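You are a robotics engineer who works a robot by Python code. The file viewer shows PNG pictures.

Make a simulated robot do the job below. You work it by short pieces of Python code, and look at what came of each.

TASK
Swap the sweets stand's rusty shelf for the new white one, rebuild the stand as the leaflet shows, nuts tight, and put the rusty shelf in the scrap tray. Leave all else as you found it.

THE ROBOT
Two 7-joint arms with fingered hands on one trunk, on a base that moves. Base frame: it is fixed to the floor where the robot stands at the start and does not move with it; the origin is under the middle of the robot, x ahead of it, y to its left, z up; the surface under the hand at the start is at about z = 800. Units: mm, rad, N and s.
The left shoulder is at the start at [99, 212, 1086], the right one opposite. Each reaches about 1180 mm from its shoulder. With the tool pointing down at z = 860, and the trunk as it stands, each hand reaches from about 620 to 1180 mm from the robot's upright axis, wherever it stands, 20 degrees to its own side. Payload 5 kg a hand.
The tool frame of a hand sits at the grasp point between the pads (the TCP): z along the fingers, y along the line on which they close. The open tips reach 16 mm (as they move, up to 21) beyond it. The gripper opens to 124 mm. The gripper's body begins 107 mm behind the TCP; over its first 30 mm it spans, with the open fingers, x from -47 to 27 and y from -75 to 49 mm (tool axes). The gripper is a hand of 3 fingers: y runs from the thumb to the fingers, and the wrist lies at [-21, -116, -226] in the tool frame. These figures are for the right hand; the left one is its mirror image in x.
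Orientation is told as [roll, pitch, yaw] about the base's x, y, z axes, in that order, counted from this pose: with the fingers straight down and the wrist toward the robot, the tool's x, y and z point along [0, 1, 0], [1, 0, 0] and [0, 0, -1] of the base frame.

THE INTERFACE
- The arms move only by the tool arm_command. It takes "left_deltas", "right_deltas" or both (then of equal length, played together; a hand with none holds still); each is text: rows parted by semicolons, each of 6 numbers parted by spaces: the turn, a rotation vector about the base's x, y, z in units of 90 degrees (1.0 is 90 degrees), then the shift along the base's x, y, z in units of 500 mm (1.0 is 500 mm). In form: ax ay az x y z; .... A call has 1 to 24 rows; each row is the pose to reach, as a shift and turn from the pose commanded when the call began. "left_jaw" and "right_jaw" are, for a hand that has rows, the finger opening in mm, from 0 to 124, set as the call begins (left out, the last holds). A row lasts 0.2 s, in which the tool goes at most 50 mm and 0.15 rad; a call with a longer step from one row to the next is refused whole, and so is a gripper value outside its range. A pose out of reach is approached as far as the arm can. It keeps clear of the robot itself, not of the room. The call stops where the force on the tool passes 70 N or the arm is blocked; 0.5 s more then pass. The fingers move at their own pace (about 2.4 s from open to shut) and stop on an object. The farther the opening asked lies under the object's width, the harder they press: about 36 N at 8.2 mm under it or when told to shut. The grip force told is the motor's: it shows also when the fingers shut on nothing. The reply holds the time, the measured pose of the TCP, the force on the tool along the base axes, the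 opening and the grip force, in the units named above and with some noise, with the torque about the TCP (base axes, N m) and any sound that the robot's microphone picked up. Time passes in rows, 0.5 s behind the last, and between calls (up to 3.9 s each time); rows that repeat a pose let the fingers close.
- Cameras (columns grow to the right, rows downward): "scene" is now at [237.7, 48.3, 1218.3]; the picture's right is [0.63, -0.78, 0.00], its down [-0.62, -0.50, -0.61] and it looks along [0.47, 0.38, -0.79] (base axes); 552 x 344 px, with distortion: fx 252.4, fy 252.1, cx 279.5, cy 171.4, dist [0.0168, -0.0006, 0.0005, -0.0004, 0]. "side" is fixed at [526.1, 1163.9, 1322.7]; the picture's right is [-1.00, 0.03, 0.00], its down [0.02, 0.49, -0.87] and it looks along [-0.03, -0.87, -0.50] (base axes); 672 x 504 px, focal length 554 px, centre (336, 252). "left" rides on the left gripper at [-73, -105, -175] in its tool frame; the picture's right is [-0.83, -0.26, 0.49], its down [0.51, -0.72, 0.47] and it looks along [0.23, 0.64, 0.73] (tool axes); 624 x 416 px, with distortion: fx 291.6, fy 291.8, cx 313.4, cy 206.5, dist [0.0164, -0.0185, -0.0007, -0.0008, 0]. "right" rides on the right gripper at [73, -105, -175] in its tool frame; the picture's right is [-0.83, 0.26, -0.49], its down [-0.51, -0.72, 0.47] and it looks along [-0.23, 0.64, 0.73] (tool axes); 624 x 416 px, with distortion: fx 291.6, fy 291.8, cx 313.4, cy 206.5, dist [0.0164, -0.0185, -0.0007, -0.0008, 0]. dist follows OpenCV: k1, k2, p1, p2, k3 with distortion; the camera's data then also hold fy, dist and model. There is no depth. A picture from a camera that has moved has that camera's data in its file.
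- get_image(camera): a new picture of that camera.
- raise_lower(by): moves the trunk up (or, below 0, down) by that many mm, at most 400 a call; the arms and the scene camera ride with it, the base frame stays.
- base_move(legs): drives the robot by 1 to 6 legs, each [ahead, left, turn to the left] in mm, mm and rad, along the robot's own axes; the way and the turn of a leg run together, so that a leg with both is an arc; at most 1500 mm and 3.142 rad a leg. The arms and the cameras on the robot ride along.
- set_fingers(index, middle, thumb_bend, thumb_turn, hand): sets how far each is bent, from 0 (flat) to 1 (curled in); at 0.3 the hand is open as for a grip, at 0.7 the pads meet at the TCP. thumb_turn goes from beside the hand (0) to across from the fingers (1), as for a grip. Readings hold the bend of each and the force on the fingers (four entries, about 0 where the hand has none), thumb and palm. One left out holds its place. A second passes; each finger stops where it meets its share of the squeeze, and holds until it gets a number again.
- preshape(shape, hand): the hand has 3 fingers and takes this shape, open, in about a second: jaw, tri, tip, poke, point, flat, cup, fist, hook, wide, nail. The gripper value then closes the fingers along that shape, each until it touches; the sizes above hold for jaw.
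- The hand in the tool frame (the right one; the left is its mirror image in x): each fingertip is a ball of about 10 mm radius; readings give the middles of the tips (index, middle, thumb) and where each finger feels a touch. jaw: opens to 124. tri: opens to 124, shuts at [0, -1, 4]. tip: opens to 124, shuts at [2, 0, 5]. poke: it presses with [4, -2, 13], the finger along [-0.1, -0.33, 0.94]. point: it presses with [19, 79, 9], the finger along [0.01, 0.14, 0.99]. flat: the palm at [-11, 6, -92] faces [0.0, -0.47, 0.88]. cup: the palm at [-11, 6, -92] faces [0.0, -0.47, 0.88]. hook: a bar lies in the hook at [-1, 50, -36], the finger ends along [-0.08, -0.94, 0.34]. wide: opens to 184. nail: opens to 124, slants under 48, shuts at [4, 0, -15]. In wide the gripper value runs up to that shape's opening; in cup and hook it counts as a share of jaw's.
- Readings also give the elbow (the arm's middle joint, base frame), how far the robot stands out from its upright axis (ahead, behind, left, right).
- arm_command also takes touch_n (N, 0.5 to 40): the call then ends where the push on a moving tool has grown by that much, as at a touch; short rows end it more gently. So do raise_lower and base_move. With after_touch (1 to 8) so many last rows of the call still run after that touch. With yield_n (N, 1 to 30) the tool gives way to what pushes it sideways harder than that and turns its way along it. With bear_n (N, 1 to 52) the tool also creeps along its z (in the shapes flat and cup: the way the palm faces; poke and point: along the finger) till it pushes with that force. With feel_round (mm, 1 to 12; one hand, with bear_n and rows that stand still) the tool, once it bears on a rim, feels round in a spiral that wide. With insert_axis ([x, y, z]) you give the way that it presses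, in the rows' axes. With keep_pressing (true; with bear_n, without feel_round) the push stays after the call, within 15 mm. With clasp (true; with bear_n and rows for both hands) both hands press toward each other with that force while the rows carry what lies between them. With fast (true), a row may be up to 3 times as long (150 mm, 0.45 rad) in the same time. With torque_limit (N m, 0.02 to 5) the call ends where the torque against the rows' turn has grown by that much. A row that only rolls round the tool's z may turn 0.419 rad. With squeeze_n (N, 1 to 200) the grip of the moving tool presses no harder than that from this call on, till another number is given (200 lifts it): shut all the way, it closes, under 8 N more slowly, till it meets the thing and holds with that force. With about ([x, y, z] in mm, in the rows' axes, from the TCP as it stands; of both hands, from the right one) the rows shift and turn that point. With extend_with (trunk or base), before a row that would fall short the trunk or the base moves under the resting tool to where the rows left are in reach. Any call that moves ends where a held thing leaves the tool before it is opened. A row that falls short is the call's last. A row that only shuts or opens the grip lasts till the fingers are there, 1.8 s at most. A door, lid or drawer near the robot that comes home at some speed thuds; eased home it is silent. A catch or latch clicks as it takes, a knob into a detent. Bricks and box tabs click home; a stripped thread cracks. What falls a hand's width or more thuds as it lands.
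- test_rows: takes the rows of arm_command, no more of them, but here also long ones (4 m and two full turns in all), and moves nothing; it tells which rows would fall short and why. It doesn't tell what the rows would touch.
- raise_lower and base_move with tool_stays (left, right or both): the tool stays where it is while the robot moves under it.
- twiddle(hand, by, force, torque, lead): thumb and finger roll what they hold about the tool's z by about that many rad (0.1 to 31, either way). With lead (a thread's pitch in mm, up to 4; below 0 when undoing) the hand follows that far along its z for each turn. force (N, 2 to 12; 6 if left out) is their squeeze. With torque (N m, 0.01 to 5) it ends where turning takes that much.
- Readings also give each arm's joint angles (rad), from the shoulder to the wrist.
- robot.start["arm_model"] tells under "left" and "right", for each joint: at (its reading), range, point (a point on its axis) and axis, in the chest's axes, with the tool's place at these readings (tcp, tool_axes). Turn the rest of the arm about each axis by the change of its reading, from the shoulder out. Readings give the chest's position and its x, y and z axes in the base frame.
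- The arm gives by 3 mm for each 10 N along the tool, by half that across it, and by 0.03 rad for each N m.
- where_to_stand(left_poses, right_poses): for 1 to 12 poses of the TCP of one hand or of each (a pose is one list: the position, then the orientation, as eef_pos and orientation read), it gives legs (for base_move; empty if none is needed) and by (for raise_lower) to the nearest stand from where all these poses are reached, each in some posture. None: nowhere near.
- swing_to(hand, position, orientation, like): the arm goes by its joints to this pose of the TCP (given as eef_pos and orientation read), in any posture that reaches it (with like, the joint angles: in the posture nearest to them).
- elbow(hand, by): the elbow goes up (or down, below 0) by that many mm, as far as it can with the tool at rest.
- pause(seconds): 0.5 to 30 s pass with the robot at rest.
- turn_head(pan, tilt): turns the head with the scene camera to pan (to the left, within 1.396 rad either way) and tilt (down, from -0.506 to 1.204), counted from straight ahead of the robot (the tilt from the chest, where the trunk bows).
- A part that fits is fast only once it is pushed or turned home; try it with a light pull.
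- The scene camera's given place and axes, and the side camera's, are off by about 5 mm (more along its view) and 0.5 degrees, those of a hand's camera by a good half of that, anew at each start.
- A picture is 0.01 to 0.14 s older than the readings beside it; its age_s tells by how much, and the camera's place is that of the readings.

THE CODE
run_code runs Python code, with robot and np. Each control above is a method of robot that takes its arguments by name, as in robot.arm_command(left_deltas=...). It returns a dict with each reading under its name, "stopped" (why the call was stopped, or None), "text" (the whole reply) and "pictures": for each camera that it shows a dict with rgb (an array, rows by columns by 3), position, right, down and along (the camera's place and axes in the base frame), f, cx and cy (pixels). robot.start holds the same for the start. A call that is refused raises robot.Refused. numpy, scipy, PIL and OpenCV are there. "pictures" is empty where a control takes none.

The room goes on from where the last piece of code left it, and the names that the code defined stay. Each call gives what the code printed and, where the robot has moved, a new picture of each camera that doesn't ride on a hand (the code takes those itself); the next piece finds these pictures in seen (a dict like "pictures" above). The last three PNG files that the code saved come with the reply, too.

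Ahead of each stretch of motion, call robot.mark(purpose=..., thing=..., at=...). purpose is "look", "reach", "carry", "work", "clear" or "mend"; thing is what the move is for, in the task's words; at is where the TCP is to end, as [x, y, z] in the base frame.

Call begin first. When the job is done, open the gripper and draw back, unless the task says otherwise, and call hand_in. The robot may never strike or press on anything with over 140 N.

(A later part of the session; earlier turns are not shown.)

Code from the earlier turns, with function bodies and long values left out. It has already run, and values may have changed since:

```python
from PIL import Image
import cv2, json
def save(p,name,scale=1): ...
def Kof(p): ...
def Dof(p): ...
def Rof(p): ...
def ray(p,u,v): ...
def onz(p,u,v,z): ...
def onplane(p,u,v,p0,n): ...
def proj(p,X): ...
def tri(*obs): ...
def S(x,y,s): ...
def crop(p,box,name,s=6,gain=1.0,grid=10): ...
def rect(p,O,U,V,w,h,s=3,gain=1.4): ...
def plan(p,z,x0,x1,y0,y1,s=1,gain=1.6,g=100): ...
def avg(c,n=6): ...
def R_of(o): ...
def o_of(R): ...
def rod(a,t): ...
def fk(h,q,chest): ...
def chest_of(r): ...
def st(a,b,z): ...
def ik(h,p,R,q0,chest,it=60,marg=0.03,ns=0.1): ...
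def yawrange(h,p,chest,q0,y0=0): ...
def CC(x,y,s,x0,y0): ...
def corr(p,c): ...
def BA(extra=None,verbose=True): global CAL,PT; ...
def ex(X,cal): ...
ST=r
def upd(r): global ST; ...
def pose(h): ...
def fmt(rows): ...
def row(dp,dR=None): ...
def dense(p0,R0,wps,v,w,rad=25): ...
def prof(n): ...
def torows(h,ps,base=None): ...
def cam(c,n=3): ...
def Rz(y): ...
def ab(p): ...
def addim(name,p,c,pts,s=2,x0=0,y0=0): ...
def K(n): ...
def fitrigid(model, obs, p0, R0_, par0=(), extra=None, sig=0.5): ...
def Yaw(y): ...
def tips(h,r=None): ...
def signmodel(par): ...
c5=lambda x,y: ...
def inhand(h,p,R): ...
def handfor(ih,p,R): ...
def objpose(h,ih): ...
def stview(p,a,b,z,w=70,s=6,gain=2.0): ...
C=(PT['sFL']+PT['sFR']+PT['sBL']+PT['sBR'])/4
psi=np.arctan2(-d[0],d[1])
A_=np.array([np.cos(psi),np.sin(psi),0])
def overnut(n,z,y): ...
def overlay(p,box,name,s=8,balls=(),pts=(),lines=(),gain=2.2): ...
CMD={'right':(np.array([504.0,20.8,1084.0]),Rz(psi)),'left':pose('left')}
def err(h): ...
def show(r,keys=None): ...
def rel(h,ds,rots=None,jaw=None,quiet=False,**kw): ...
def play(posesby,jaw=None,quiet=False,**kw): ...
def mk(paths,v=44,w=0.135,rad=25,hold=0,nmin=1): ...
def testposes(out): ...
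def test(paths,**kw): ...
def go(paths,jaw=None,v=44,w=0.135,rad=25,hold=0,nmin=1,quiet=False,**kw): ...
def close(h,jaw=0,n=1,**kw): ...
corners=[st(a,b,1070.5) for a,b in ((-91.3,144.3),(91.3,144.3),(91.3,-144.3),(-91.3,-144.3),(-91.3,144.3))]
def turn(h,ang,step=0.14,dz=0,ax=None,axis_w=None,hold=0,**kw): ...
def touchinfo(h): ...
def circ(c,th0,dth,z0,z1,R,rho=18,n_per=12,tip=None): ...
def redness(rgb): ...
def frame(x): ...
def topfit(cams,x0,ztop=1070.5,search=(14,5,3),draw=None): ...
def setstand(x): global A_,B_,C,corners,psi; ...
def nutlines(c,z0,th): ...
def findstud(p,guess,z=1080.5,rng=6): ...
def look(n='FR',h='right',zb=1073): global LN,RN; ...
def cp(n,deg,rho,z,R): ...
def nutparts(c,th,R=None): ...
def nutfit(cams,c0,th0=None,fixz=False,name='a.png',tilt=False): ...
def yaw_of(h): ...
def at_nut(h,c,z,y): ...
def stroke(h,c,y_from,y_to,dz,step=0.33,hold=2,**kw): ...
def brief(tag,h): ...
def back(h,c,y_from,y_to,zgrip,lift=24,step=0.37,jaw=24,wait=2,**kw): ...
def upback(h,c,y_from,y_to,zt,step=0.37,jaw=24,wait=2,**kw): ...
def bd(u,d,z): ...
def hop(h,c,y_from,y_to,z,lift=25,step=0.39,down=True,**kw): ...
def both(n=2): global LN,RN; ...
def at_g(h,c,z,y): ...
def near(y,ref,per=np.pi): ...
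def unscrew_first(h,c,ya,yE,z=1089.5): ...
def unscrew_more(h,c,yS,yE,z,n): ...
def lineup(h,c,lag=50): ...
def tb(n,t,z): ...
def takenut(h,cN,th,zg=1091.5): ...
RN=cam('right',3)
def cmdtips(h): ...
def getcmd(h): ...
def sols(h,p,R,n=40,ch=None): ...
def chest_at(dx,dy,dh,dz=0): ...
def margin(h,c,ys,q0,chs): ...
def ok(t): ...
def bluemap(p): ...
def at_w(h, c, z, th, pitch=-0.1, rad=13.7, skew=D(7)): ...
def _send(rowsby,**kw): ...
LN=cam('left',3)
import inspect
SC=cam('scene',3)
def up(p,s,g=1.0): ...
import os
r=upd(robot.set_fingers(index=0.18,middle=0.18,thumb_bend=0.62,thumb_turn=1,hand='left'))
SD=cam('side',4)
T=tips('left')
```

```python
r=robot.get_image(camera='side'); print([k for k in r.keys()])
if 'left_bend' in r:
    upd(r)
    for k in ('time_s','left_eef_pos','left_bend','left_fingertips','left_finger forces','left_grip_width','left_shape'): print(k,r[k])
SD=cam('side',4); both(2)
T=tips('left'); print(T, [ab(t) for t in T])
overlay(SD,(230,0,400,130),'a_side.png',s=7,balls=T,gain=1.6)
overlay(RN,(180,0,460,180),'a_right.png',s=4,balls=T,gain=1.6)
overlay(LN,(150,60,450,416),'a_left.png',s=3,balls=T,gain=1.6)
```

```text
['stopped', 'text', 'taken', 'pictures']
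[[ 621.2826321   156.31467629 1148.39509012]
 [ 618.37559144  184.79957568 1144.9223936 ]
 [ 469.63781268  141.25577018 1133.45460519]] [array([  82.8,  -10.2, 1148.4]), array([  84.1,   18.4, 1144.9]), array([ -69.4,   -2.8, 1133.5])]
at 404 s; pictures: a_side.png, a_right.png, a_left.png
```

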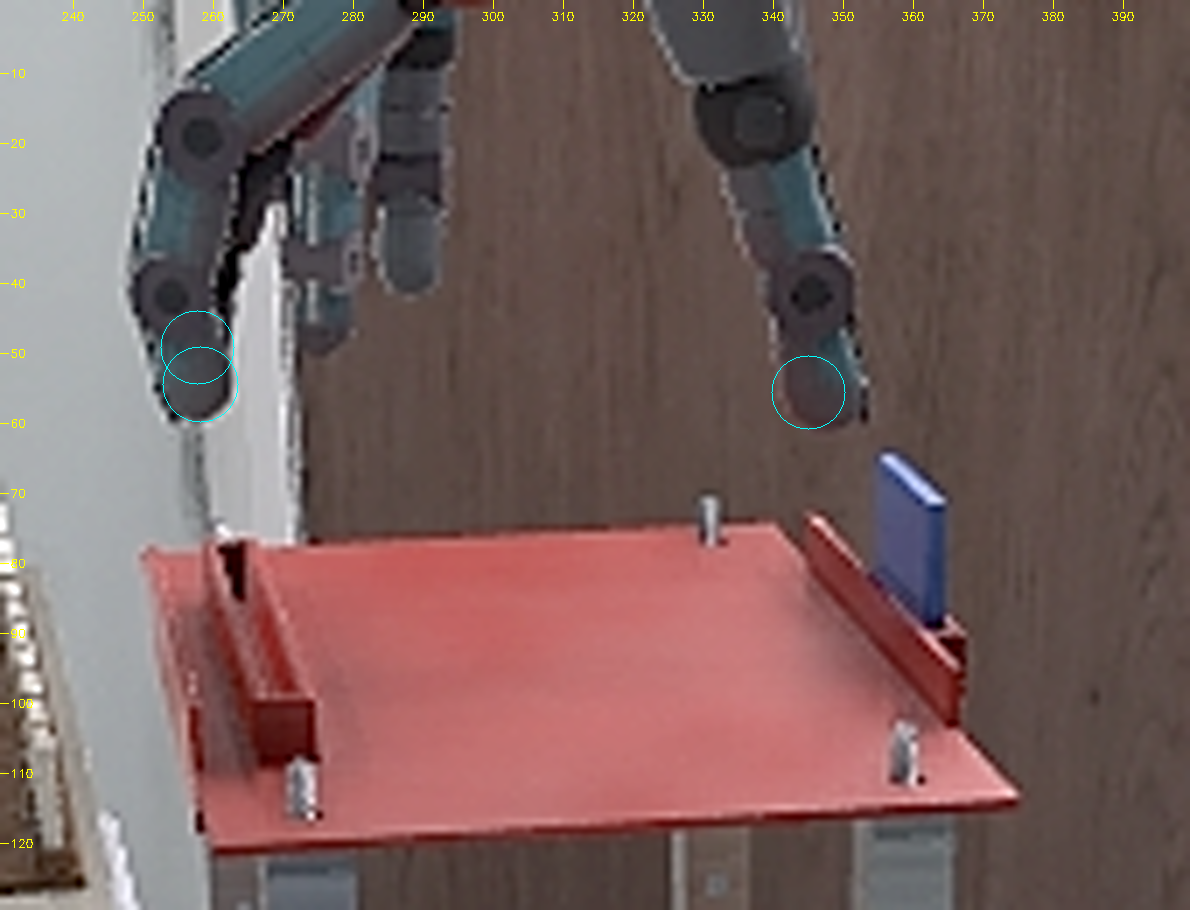

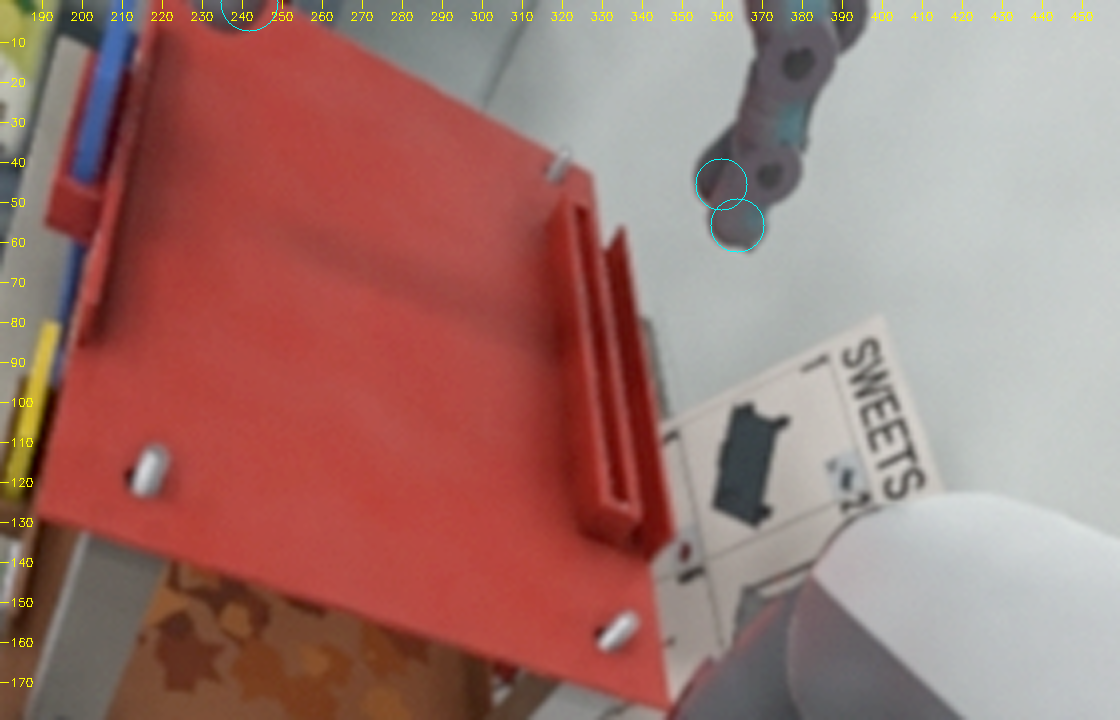

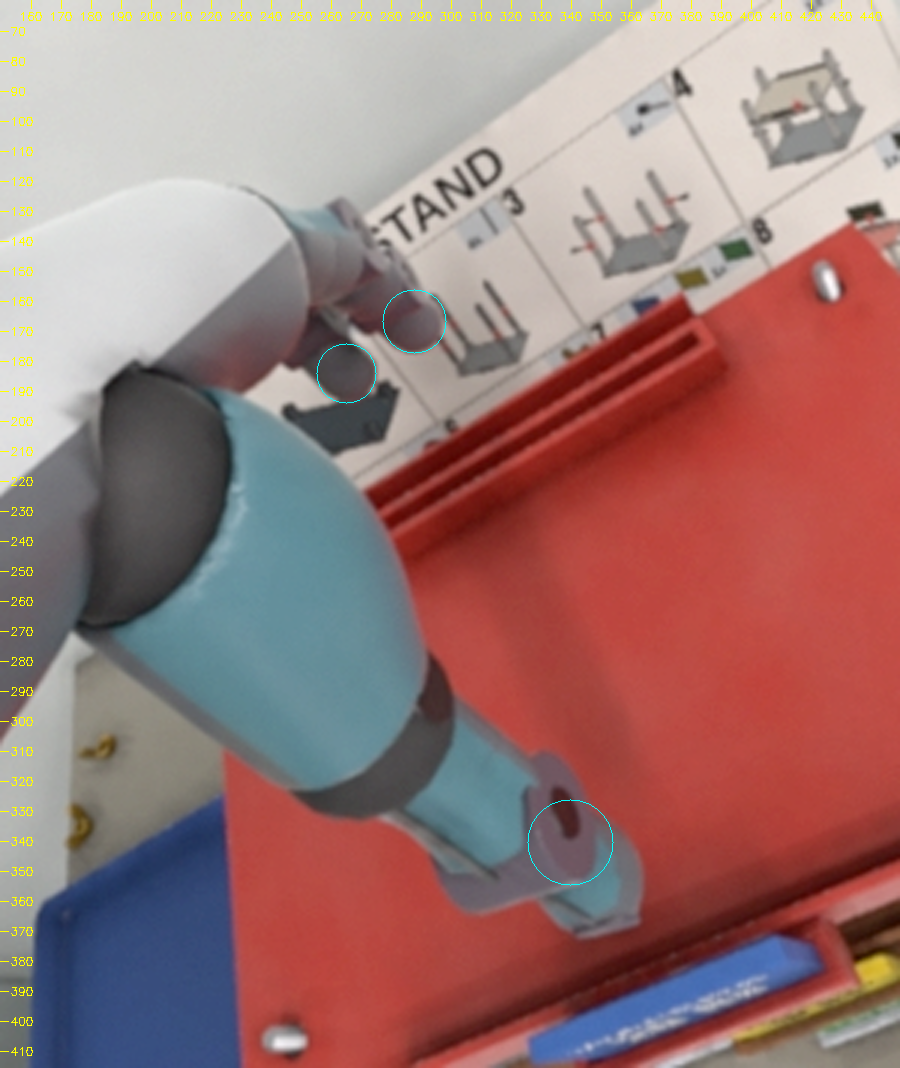

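```python
print(ST['text'])
r=upd(robot.pause(seconds=0.5))
for k in ('time_s','left_eef_pos','left_bend','left_fingertips','left_finger forces','left_grip_width','left_shape'): print(k,r[k])
```

```text
time_s: 403.6
left_eef_pos: [527.7, 154.7, 1138.6]
left_orientation: [0.001, 0.001, 0.147]
left_force: [0.4, -0.8, -0.3]
left_mean force: [-0.05, 0.13, 0.06]
left_moment: [-0.03, 0.02, 0.01]
left_grip_width: 137.6
left_finger_force: 0.0
left_shape: fingers
left_bend: [0.2, 0.2, 0.17, 1.0]
left_finger forces: [0.1, 0.0, 0.0, 0.0, 0.0, 0.1]
left_fingertips: [[-12.1, 92.8, -9.9], [16.5, 94.1, -6.4], [-4.8, -59.4, 5.2]]
left_joint angles: [-0.232, 2.36, 0.607, 2.264, 1.225, -0.93, 1.583]
left_elbow: [170.2, 474.3, 1561.8]
right_eef_pos: [591.9, -131.6, 1120.2]
right_orientation: [0.002, -0.003, 1.347]
right_force: [0.7, 0.0, -0.3]
right_mean force: [0.29, 0.25, 0.02]
right_moment: [0.01, 0.01, 0.0]
right_grip_width: 81.4
right_finger_force: 0.0
right_shape: tip
right_bend: [0.43, 0.93, 0.44, 0.99]
right_finger forces: [0.1, 0.0, 0.1, 0.0, 0.1, 0.1]
right_fingertips: [[0.6, 49.0, 5.5], [-12.5, -3.8, -57.1], [1.0, -49.7, 4.0]]
right_joint angles: [2.039, 0.864, -1.569, 1.84, 1.874, -1.009, -0.389]
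right_elbow: [324.4, -607.4, 1319.5]
trunk travel left (down, up): [-482.0, 81.0]
robot x, y, heading: [-89.6, -71.3, 0.048]
stands out: [738.0, 260.0, 627.0, 632.0]
chest position: [-51.4, -70.3, 1301.9]
chest axes: [[0.9264, 0.0397, -0.3745], [-0.0429, 0.9991, 0.0], [0.3741, 0.016, 0.9272]]
head pan, tilt: [-0.152, 0.75]
time_s 404.1
left_eef_pos [527.7, 154.7, 1138.6]
left_bend [0.23, 0.22, 0.33, 1.0]
left_fingertips [[-11.6, 88.1, -6.3], [15.7, 89.1, -2.0], [3.5, -55.2, 6.1]]
left_finger forces [0.0, 0.0, 0.0, 0.0, 0.1, 0.0]
left_grip_width 129.7
left_shape fingers
at 404 s; pictures: scene, side
```

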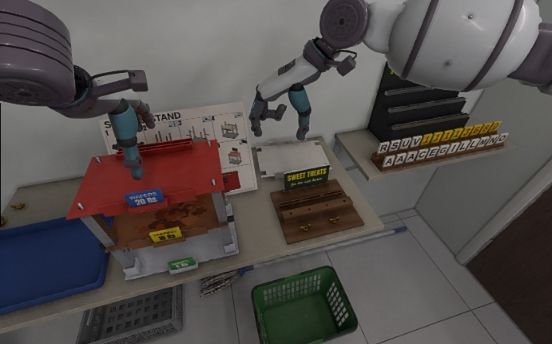

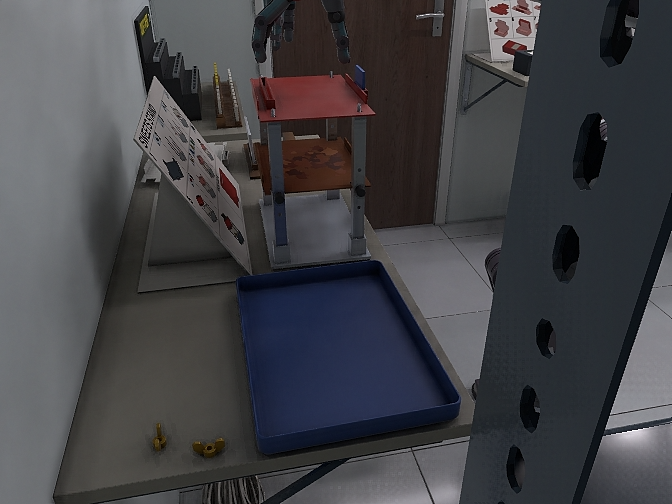

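```python
def fr(r=None,h='left'):
    r=r or ST
    print('t',r['time_s'],r[h+'_shape'],'pos',r[h+'_eef_pos'],'bend',r[h+'_bend'],'tips',r[h+'_fingertips'],'ff',r[h+'_finger forces'],'w',r[h+'_grip_width'],'gf',r[h+'_finger_force'],'F',r.get(h+'_mean force',r[h+'_force']),'M',r[h+'_moment'],'stopped',r['stopped'])
    for k in r:
        if k.startswith(h) and 'touch' in k: print(k,r[k])
r=upd(robot.pause(seconds=1.5)); fr()
SD=cam('side',4); both(2)
T=tips('left'); print([ab(t) for t in T])
overlay(SD,(230,0,400,130),'a_side.png',s=7,balls=T,gain=1.6)
overlay(RN,(180,0,460,180),'a_right.png',s=4,balls=T,gain=1.6)
```

```text
t 405.6 fingers pos [527.7, 154.7, 1138.6] bend [0.2, 0.18, 0.36, 1.0] tips [[-10.4, 90.1, -5.2], [16.4, 96.6, -0.9], [2.7, -37.0, 7.2]] ff [0.1, 0.0, 0.0, 0.0, 0.0, 0.1] w 113.7 gf 0.0 F [0.18, -0.01, 0.02] M [0.01, -0.01, -0.01] stopped None
[array([  80.1,   -8.5, 1143.7]), array([  86.6,   18.3, 1139.4]), array([ -47. ,    4.7, 1131.4])]
at 406 s; pictures: scene, side, a_side.png, a_right.png
```

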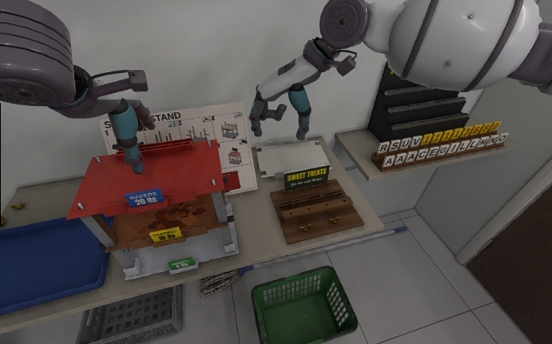

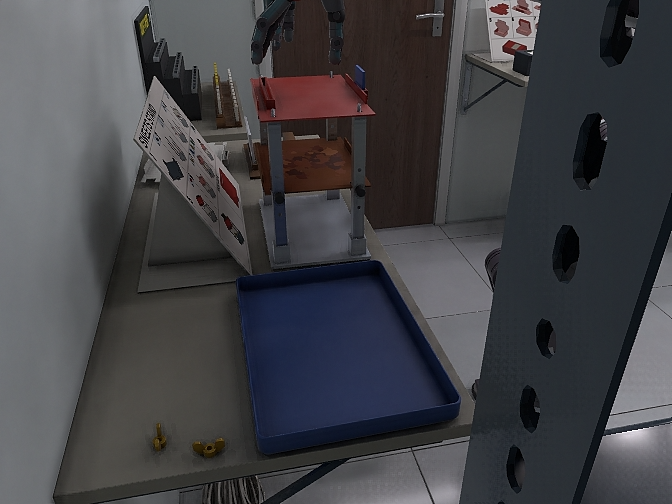

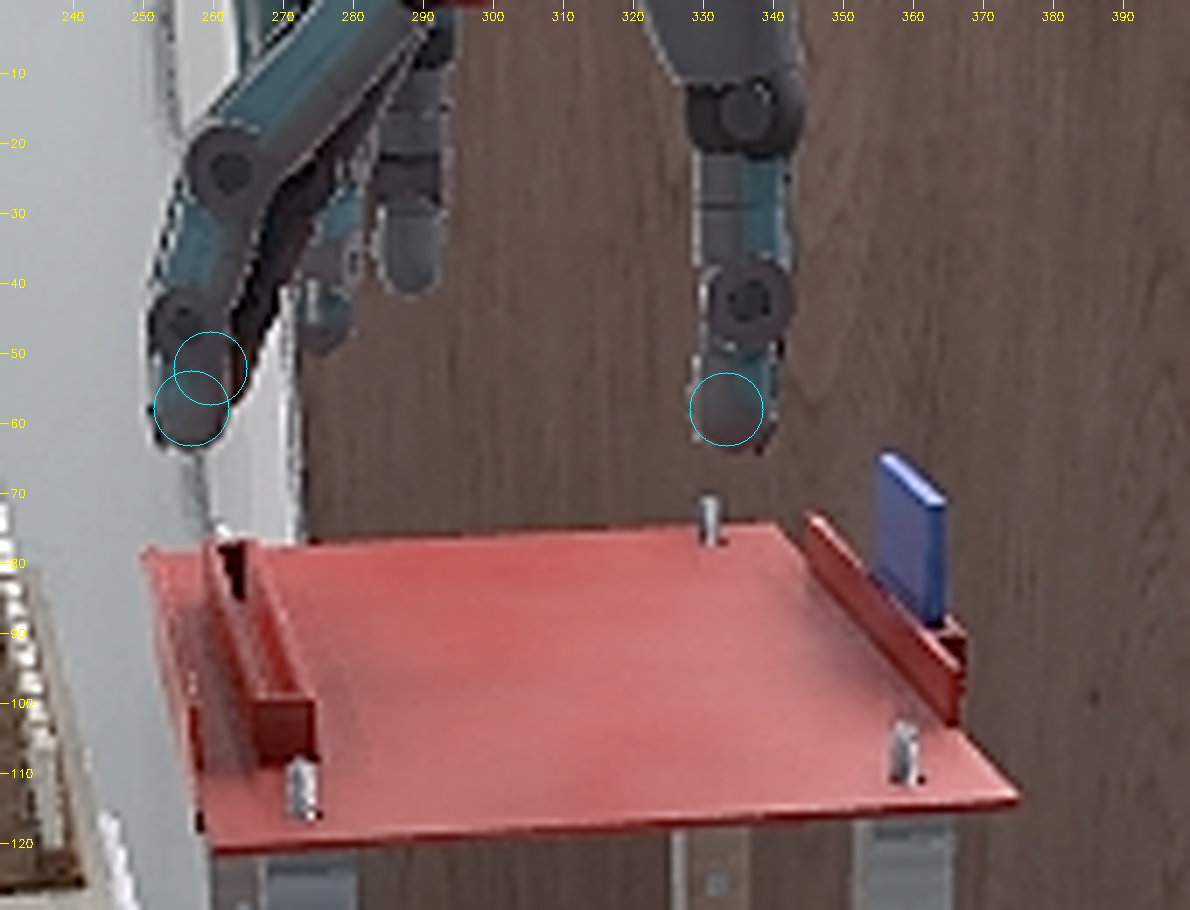

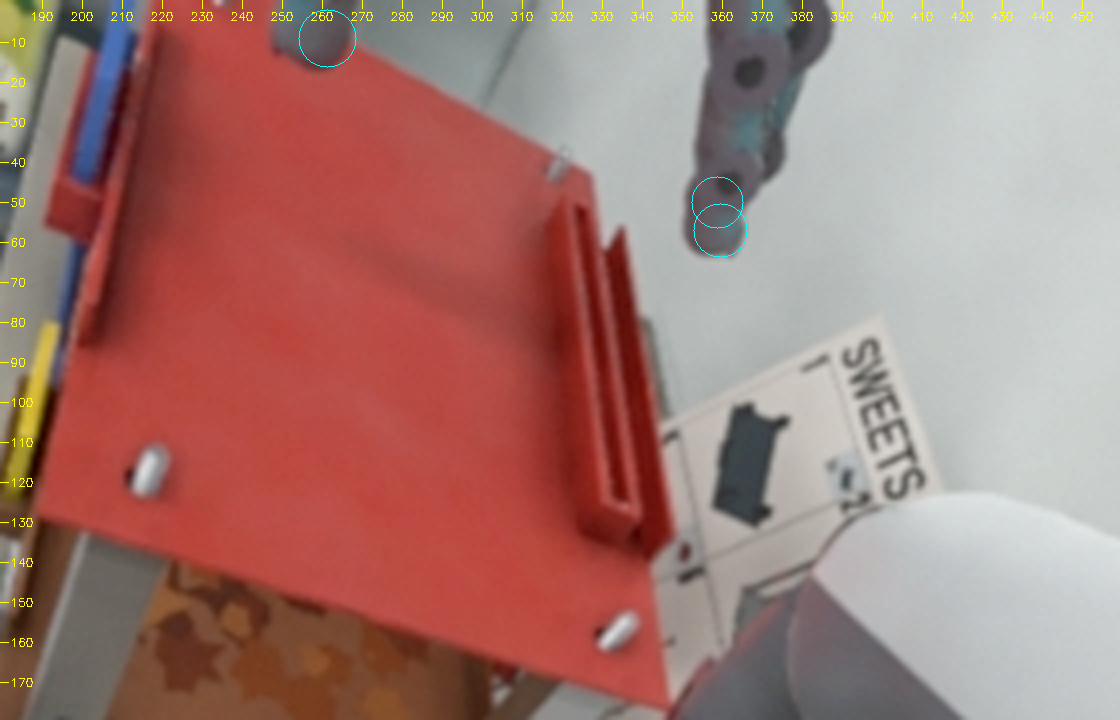

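```python
SC=cam('scene',3)
x=topfit([RN,LN,SC,SD],[C[0],C[1],psi]); 
x2=topfit([RN,LN],[C[0],C[1],psi])
setstand(x)
def box(a0,a1,b0,b1,z0,z1,f=None):
    f=f or st
    L=[[f(a0,b0,z),f(a1,b0,z),f(a1,b1,z),f(a0,b1,z),f(a0,b0,z)] for z in (z0,z1)]
    L+=[[f(a,b,z0),f(a,b,z1)] for a in (a0,a1) for b in (b0,b1)]
    return L
LL=box(62,78,-85,85,1070.5,1084.5)+box(-94,-91,-87,87,1067.5,1090.5)+box(91,94,-87,87,1067.5,1090.5)+[corners]
overlay(SD,(240,50,390,130),'a_side.png',s=8,lines=LL,gain=1.6)
overlay(RN,(180,0,360,180),'a_right.png',s=6,lines=LL,gain=1.6)
overlay(LN,(260,130,560,416),'a_left.png',s=4,lines=LL,gain=1.6)
```

```text
top fit [538.7 155. ] 8.61 n 166 med res 0.65 sd [0.26 0.19 0.12]
top fit [538.6 154.7] 8.64 n 97 med res 0.48 sd [0.3  0.18 0.13]
at 406 s; pictures: a_side.png, a_right.png, a_left.png
```

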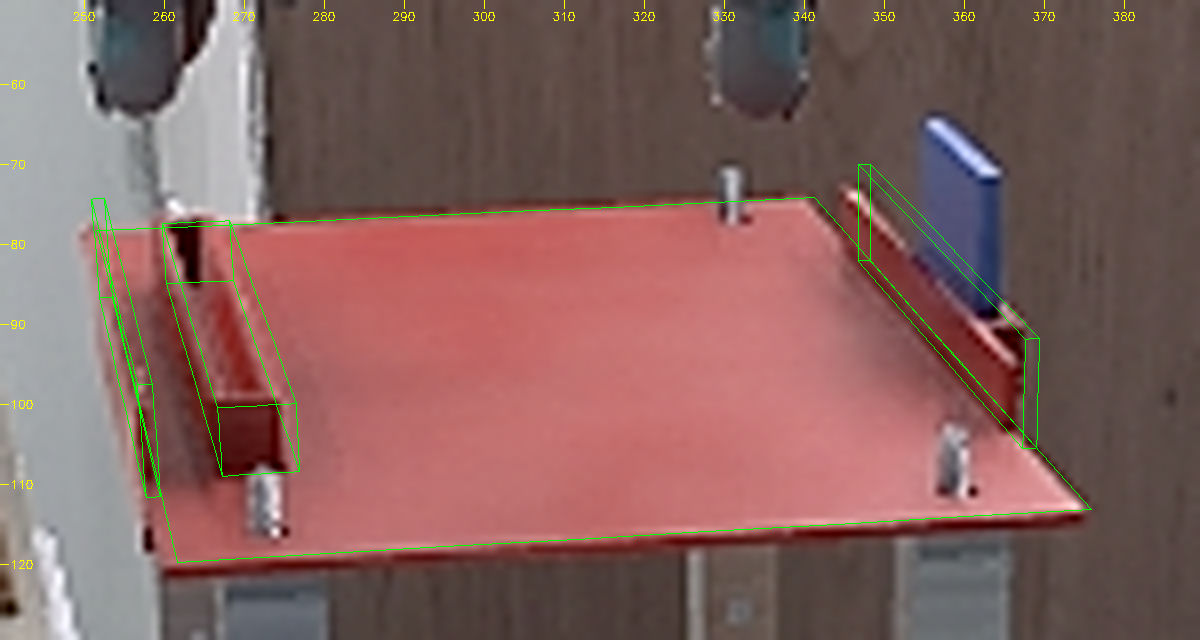

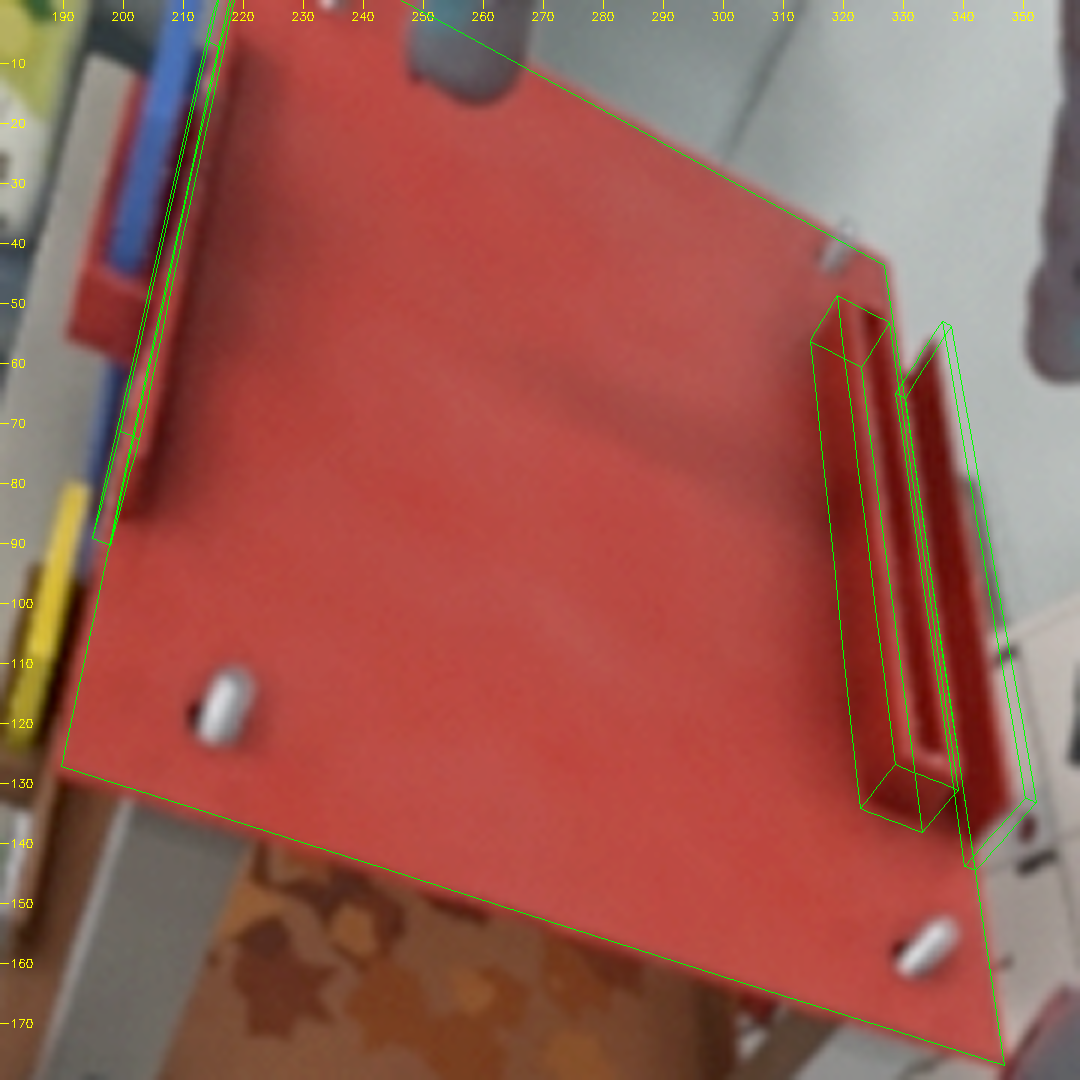

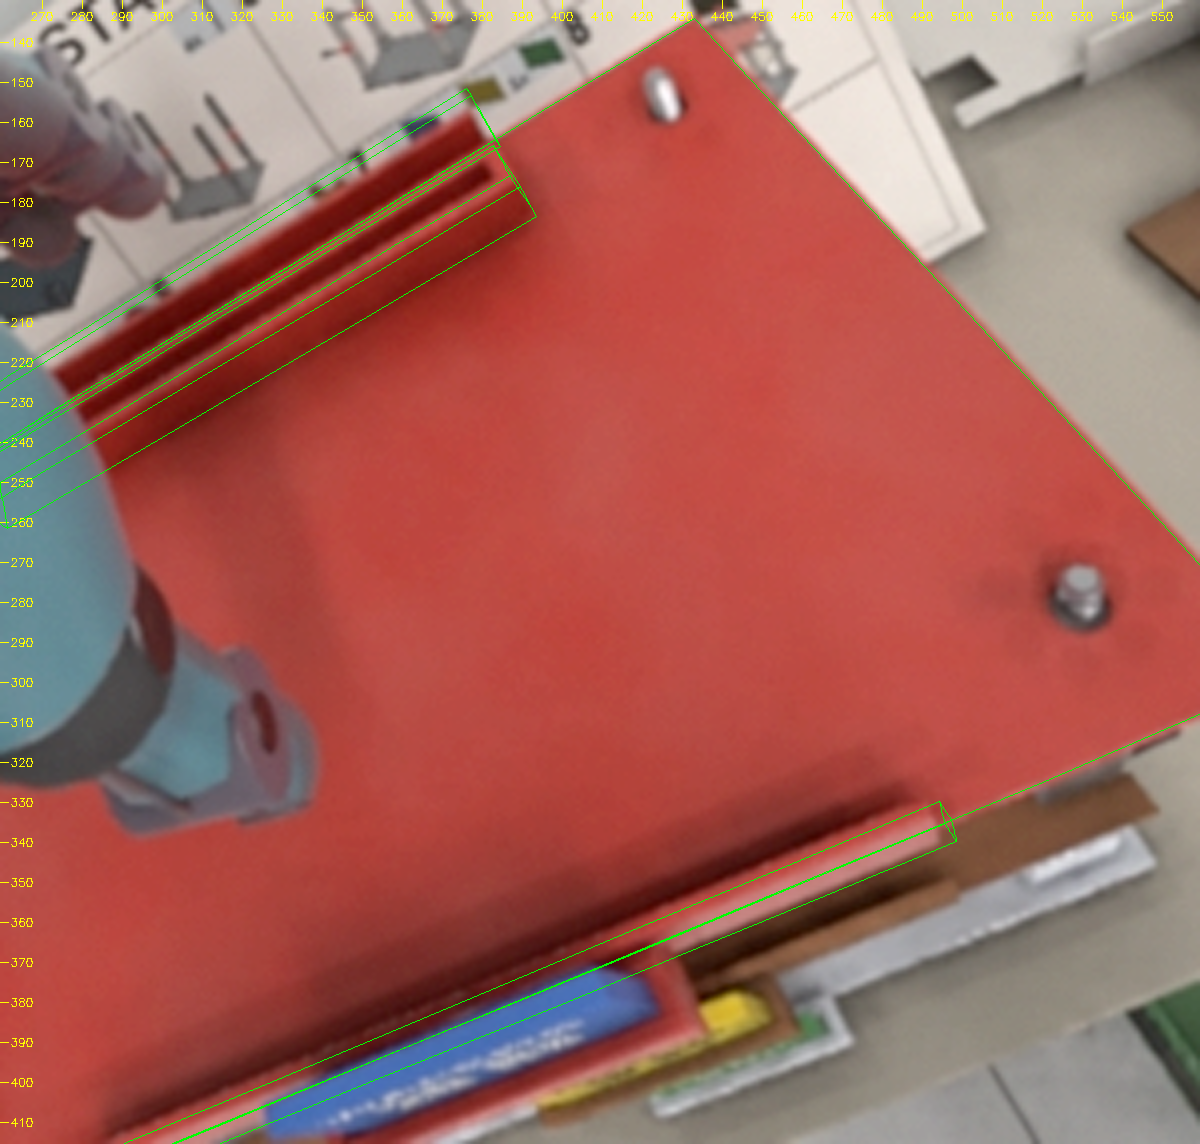

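```python
def levelR(T,yaw):
    # T: tool-frame tips index, middle, thumb -> tool rotation with tips level and finger line square to heading yaw
    T=np.array(T,float); u=T[1]-T[0]; v=(T[0]+T[1])/2-T[2]
    n=np.cross(u,v); n/=np.linalg.norm(n); n*=np.sign(n[2])
    ex=u/np.linalg.norm(u); ex*=np.sign(ex[0]); ey=np.cross(n,ex)
    return Rz(yaw)@np.array([ex,ey,n])
Tg=np.array([[-10.4,95.5,-6],[16.4,96.6,-0.9],[2.7,-36,7.2]])
Rg=levelR(Tg,psi); print(o_of(Rg), (Tg@Rg.T).round(1))
CMD['left']=(getcmd('left'),CMD['left'][1])
fm=(Tg[0]+Tg[1])/2
p=st(48,0,1070.5+30)-Rg@fm
print(p,[ab(p+Rg@t) for t in Tg])
path={'left':[(p,Rg)]}
if ok(test(path)):
    go(path,v=20,w=0.08,hold=1); fr()
SD=cam('side',4); both(2)
T=tips('left'); print([ab(t) for t in T])
LL=box(63.5,78,-85,85,1070.5,1084.5)+box(-91.3,-88.3,-85,85,1070.5,1084.5)
overlay(SD,(230,0,400,130),'a_side.png',s=7,balls=T,gain=1.6)
overlay(RN,(180,0,400,180),'a_right.png',s=5,balls=T,lines=LL,gain=1.6)
```

```text
[0.19126011 0.07944494 0.19078635] [[ 95.9   7.   -3.7]
 [ 91.8  34.   -3.7]
 [-36.5  -3.   -3.7]]
[ 492.29138806  141.71058591 1104.17776487] [array([  48. ,  -13.7, 1100.5]), array([  48. ,   13.7, 1100.5]), array([ -84.4,   -3.6, 1100.5])]
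['every row is in reach']
t 406.9 stopped: None
left pos [493.7, 143.0, 1104.8] ori [0.186, 0.078, 0.194] err [1.4 1.3 0.6] [-0.005 -0.002  0.004] F [0.4, -0.5, -0.7] M [-0.01, -0.02, 0.01] w 124.7 gf 0.8 q [-0.408, 2.405, 0.778, 2.285, 1.258, -1.215, 1.588]
t 406.9 fingers pos [493.7, 143.0, 1104.8] bend [0.18, 0.18, 0.33, 1.0] tips [[-11.4, 92.8, -7.3], [16.4, 96.6, -0.9], [3.9, -45.2, 6.1]] ff [0.0, 0.0, 0.1, 0.0, 0.9, 0.0] w 124.7 gf 0.8 F [0.4, -0.5, -0.7] M [-0.01, -0.02, 0.01] stopped None
left_touch [None, None, [-0.9, -57.0, 7.5]]
[array([  47.1,  -13.6, 1102.6]), array([  49.5,   15. , 1101.2]), array([ -92. ,   -2.1, 1103.1])]
at 407 s; pictures: scene, side, a_side.png, a_right.png
```

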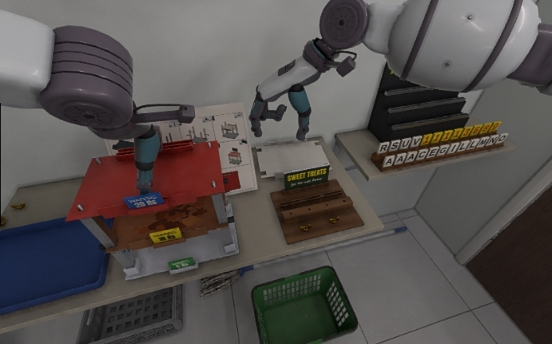

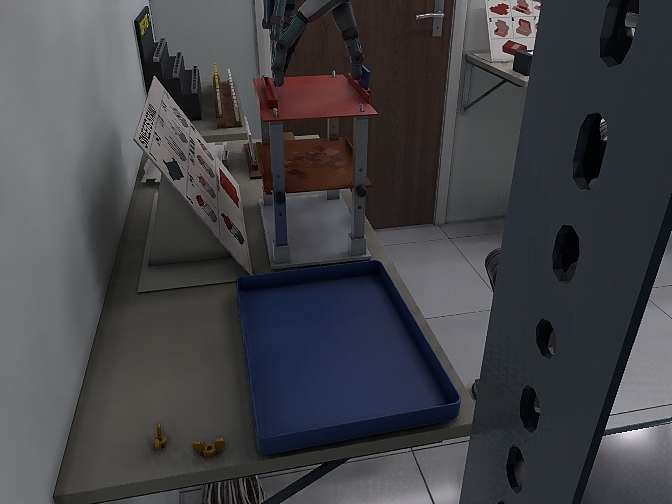

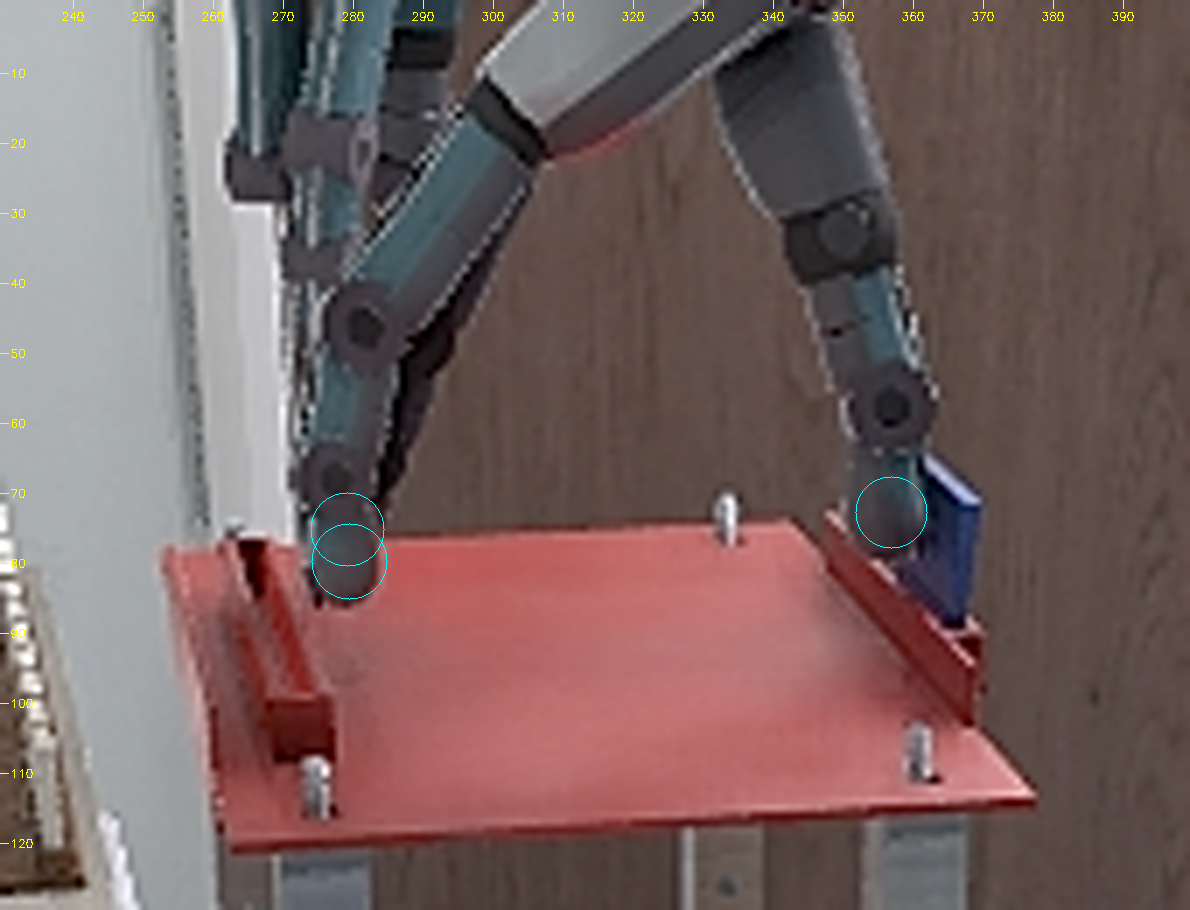

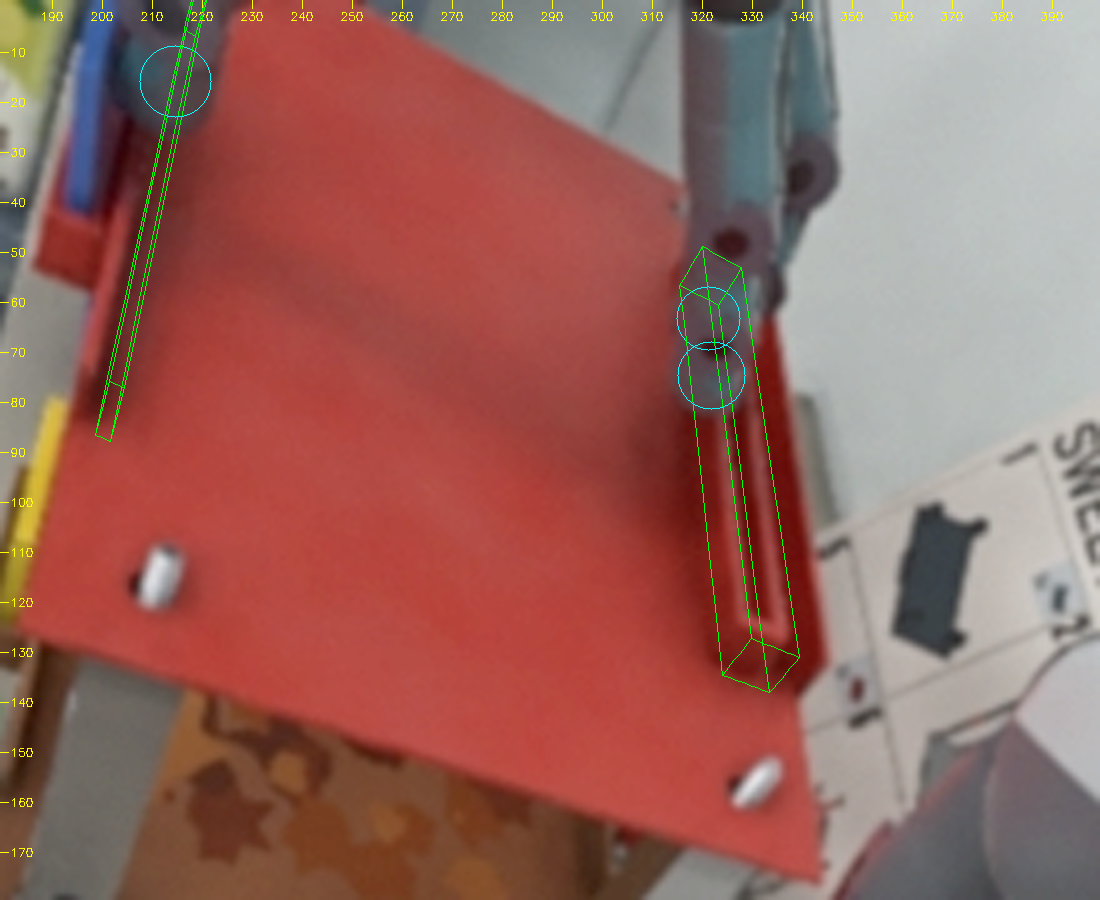

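```python
r=upd(robot.set_fingers(thumb_bend=0.55,hand='left')); fr()
SD=cam('side',4); both(2)
T=tips('left'); print([ab(t) for t in T])
overlay(SD,(230,0,400,130),'a_side.png',s=7,balls=T,gain=1.6)
```

```text
t 408.3 fingers pos [494.2, 142.7, 1104.8] bend [0.18, 0.18, 0.32, 1.0] tips [[-11.4, 92.8, -7.3], [16.4, 96.6, -0.9], [5.4, -49.7, 5.5]] ff [0.1, 0.1, 0.0, 0.0, 2.4, 0.1] w 128.2 gf 0.7 F [1.83, 0.37, -0.26] M [-0.01, 0.04, 0.0] stopped None
left_touch [None, None, [1.6, -59.9, 6.9]]
[array([  47.5,  -14. , 1102.6]), array([  50. ,   14.7, 1101.2]), array([ -96. ,   -1.3, 1104.3])]
at 408 s; pictures: scene, side, a_side.png
```

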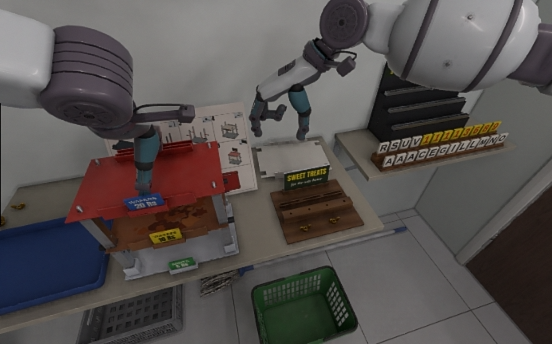

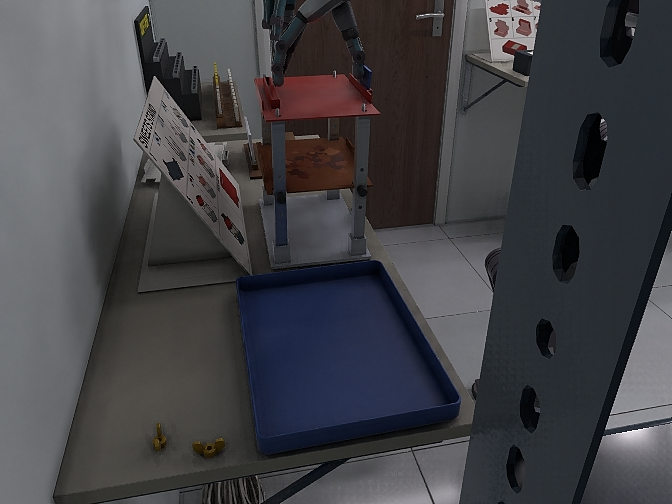

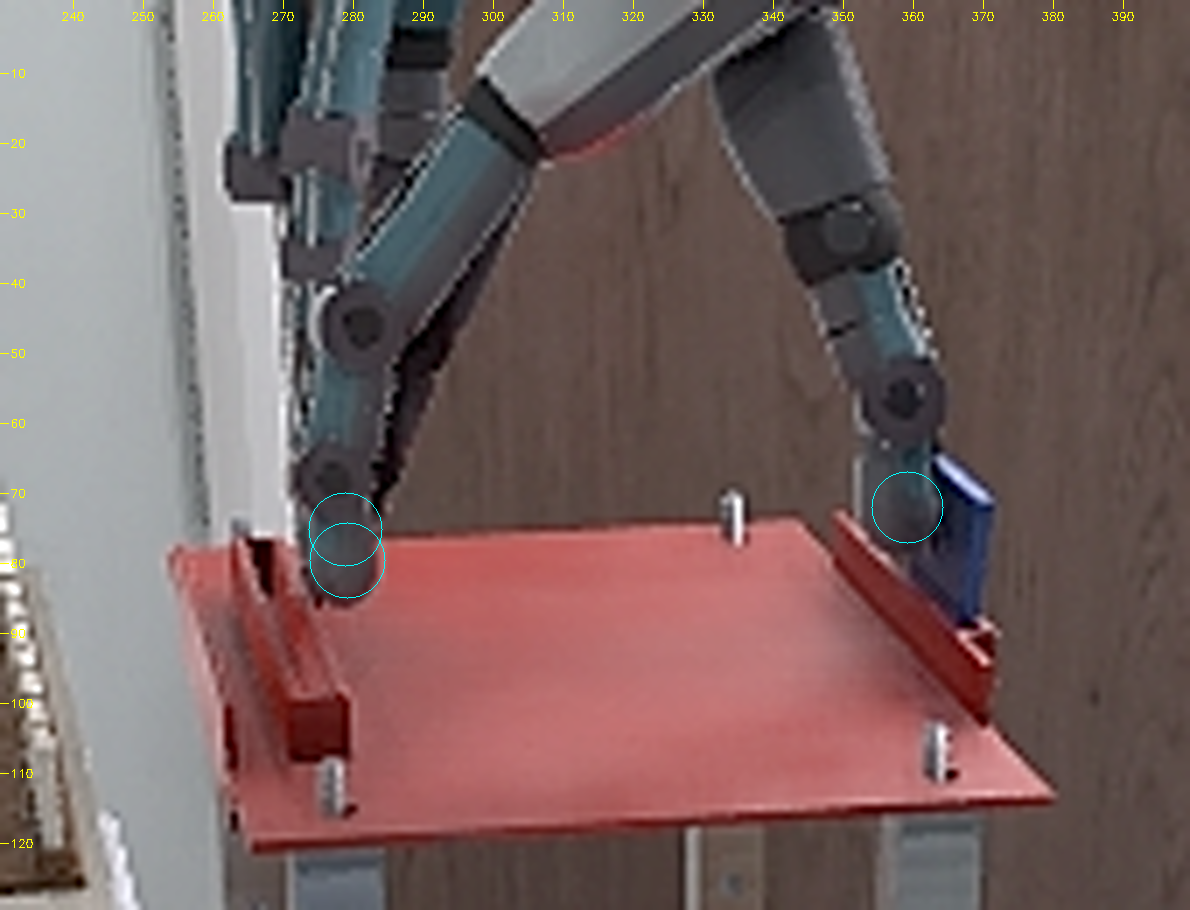

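```python
robot.mark(purpose='mend',thing='thumb off the blue card',at=[round(float(v),1) for v in CMD['left'][0]+A_*20])
r=rel('left',[A_*7,A_*15,A_*20,A_*20,A_*20,A_*20,A_*20],quiet=True); fr()
SD=cam('side',4); both(2); SC=cam('scene',2)
T=tips('left'); print([ab(t) for t in T])
x=topfit([RN,LN,SC,SD],[C[0],C[1],psi]); 
overlay(SD,(230,0,400,130),'a_side.png',s=7,balls=T,gain=1.6)
```

```text
t 409.8 fingers pos [512.9, 143.9, 1104.7] bend [0.18, 0.18, 0.18, 1.0] tips [[-11.4, 92.8, -7.3], [16.4, 96.6, -0.9], [2.7, -54.1, 6.4]] ff [0.1, 0.0, 0.0, 0.0, 0.0, 0.0] w 132.7 gf 0.2 F [0.35, 0.03, -0.08] M [-0.02, 0.01, 0.0] stopped None
[array([  66.2,  -15.6, 1102.3]), array([  68.6,   13.1, 1100.9]), array([ -81.7,   -5.6, 1103.3])]
top fit [539.3 154.7] 8.78 n 159 med res 0.66 sd [0.18 0.23 0.08]
at 410 s; pictures: scene, side, a_side.png
```

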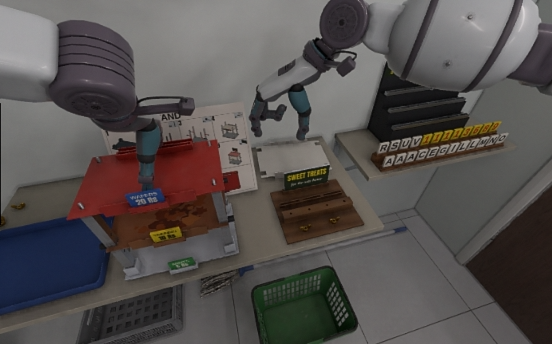

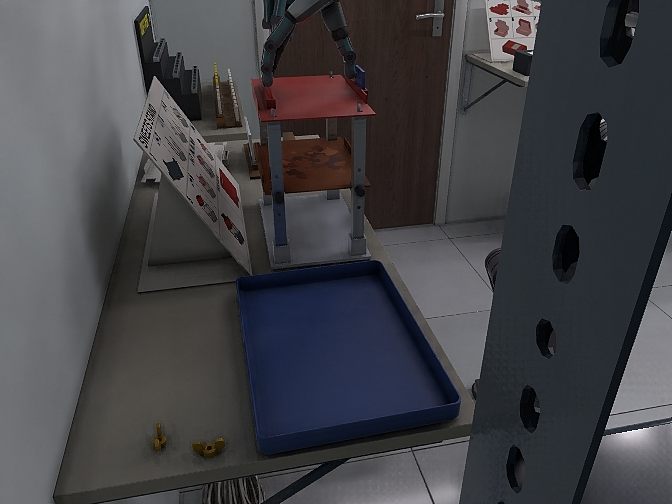

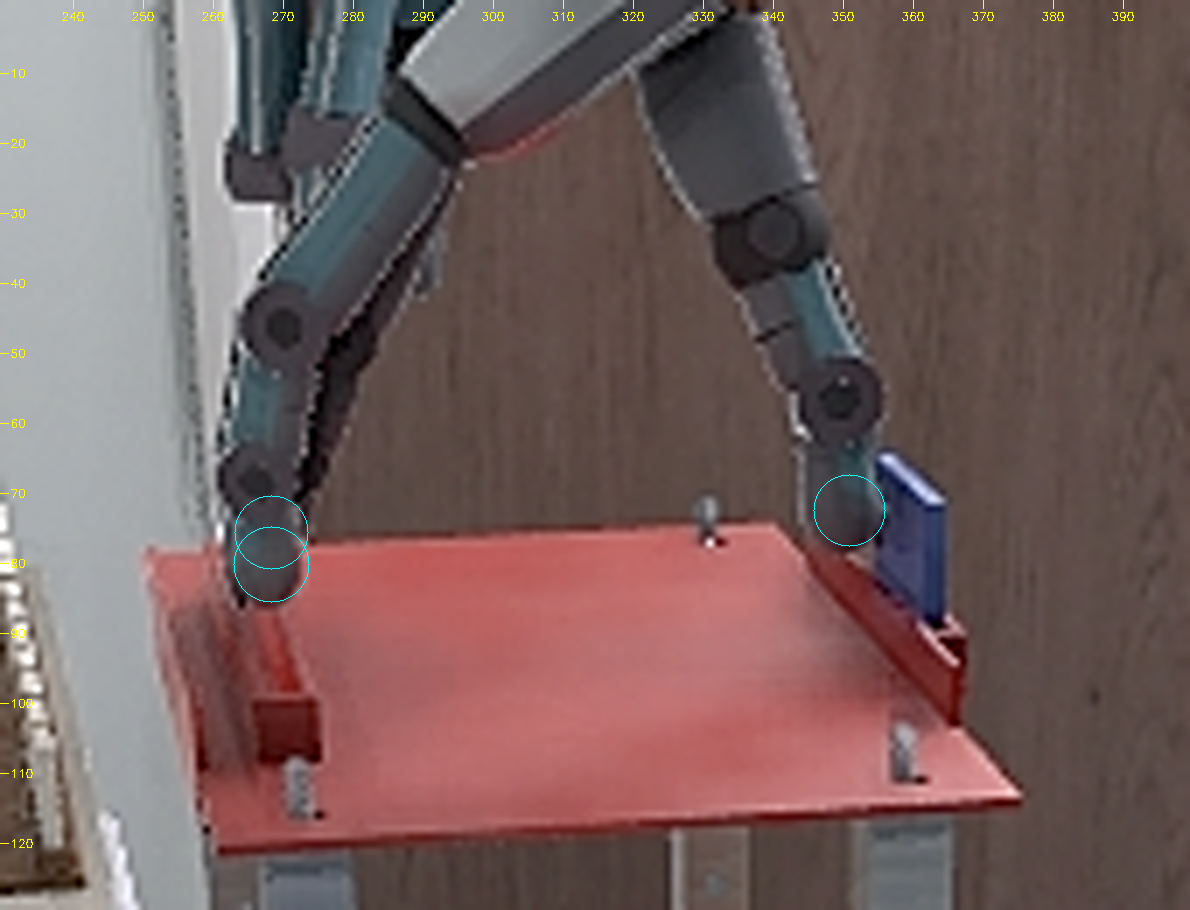

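```python
r=upd(robot.pause(seconds=0.5)); fr()
```

```text
t 410.4 fingers pos [512.9, 144.0, 1104.8] bend [0.18, 0.18, 0.18, 1.0] tips [[-11.4, 92.8, -7.3], [16.4, 96.6, -0.9], [2.7, -54.1, 6.4]] ff [0.1, 0.0, 0.1, 0.1, 0.0, 0.1] w 132.7 gf 0.0 F [0.26, 0.04, -0.29] M [-0.01, 0.0, -0.03] stopped None
at 410 s; pictures: scene, side
```

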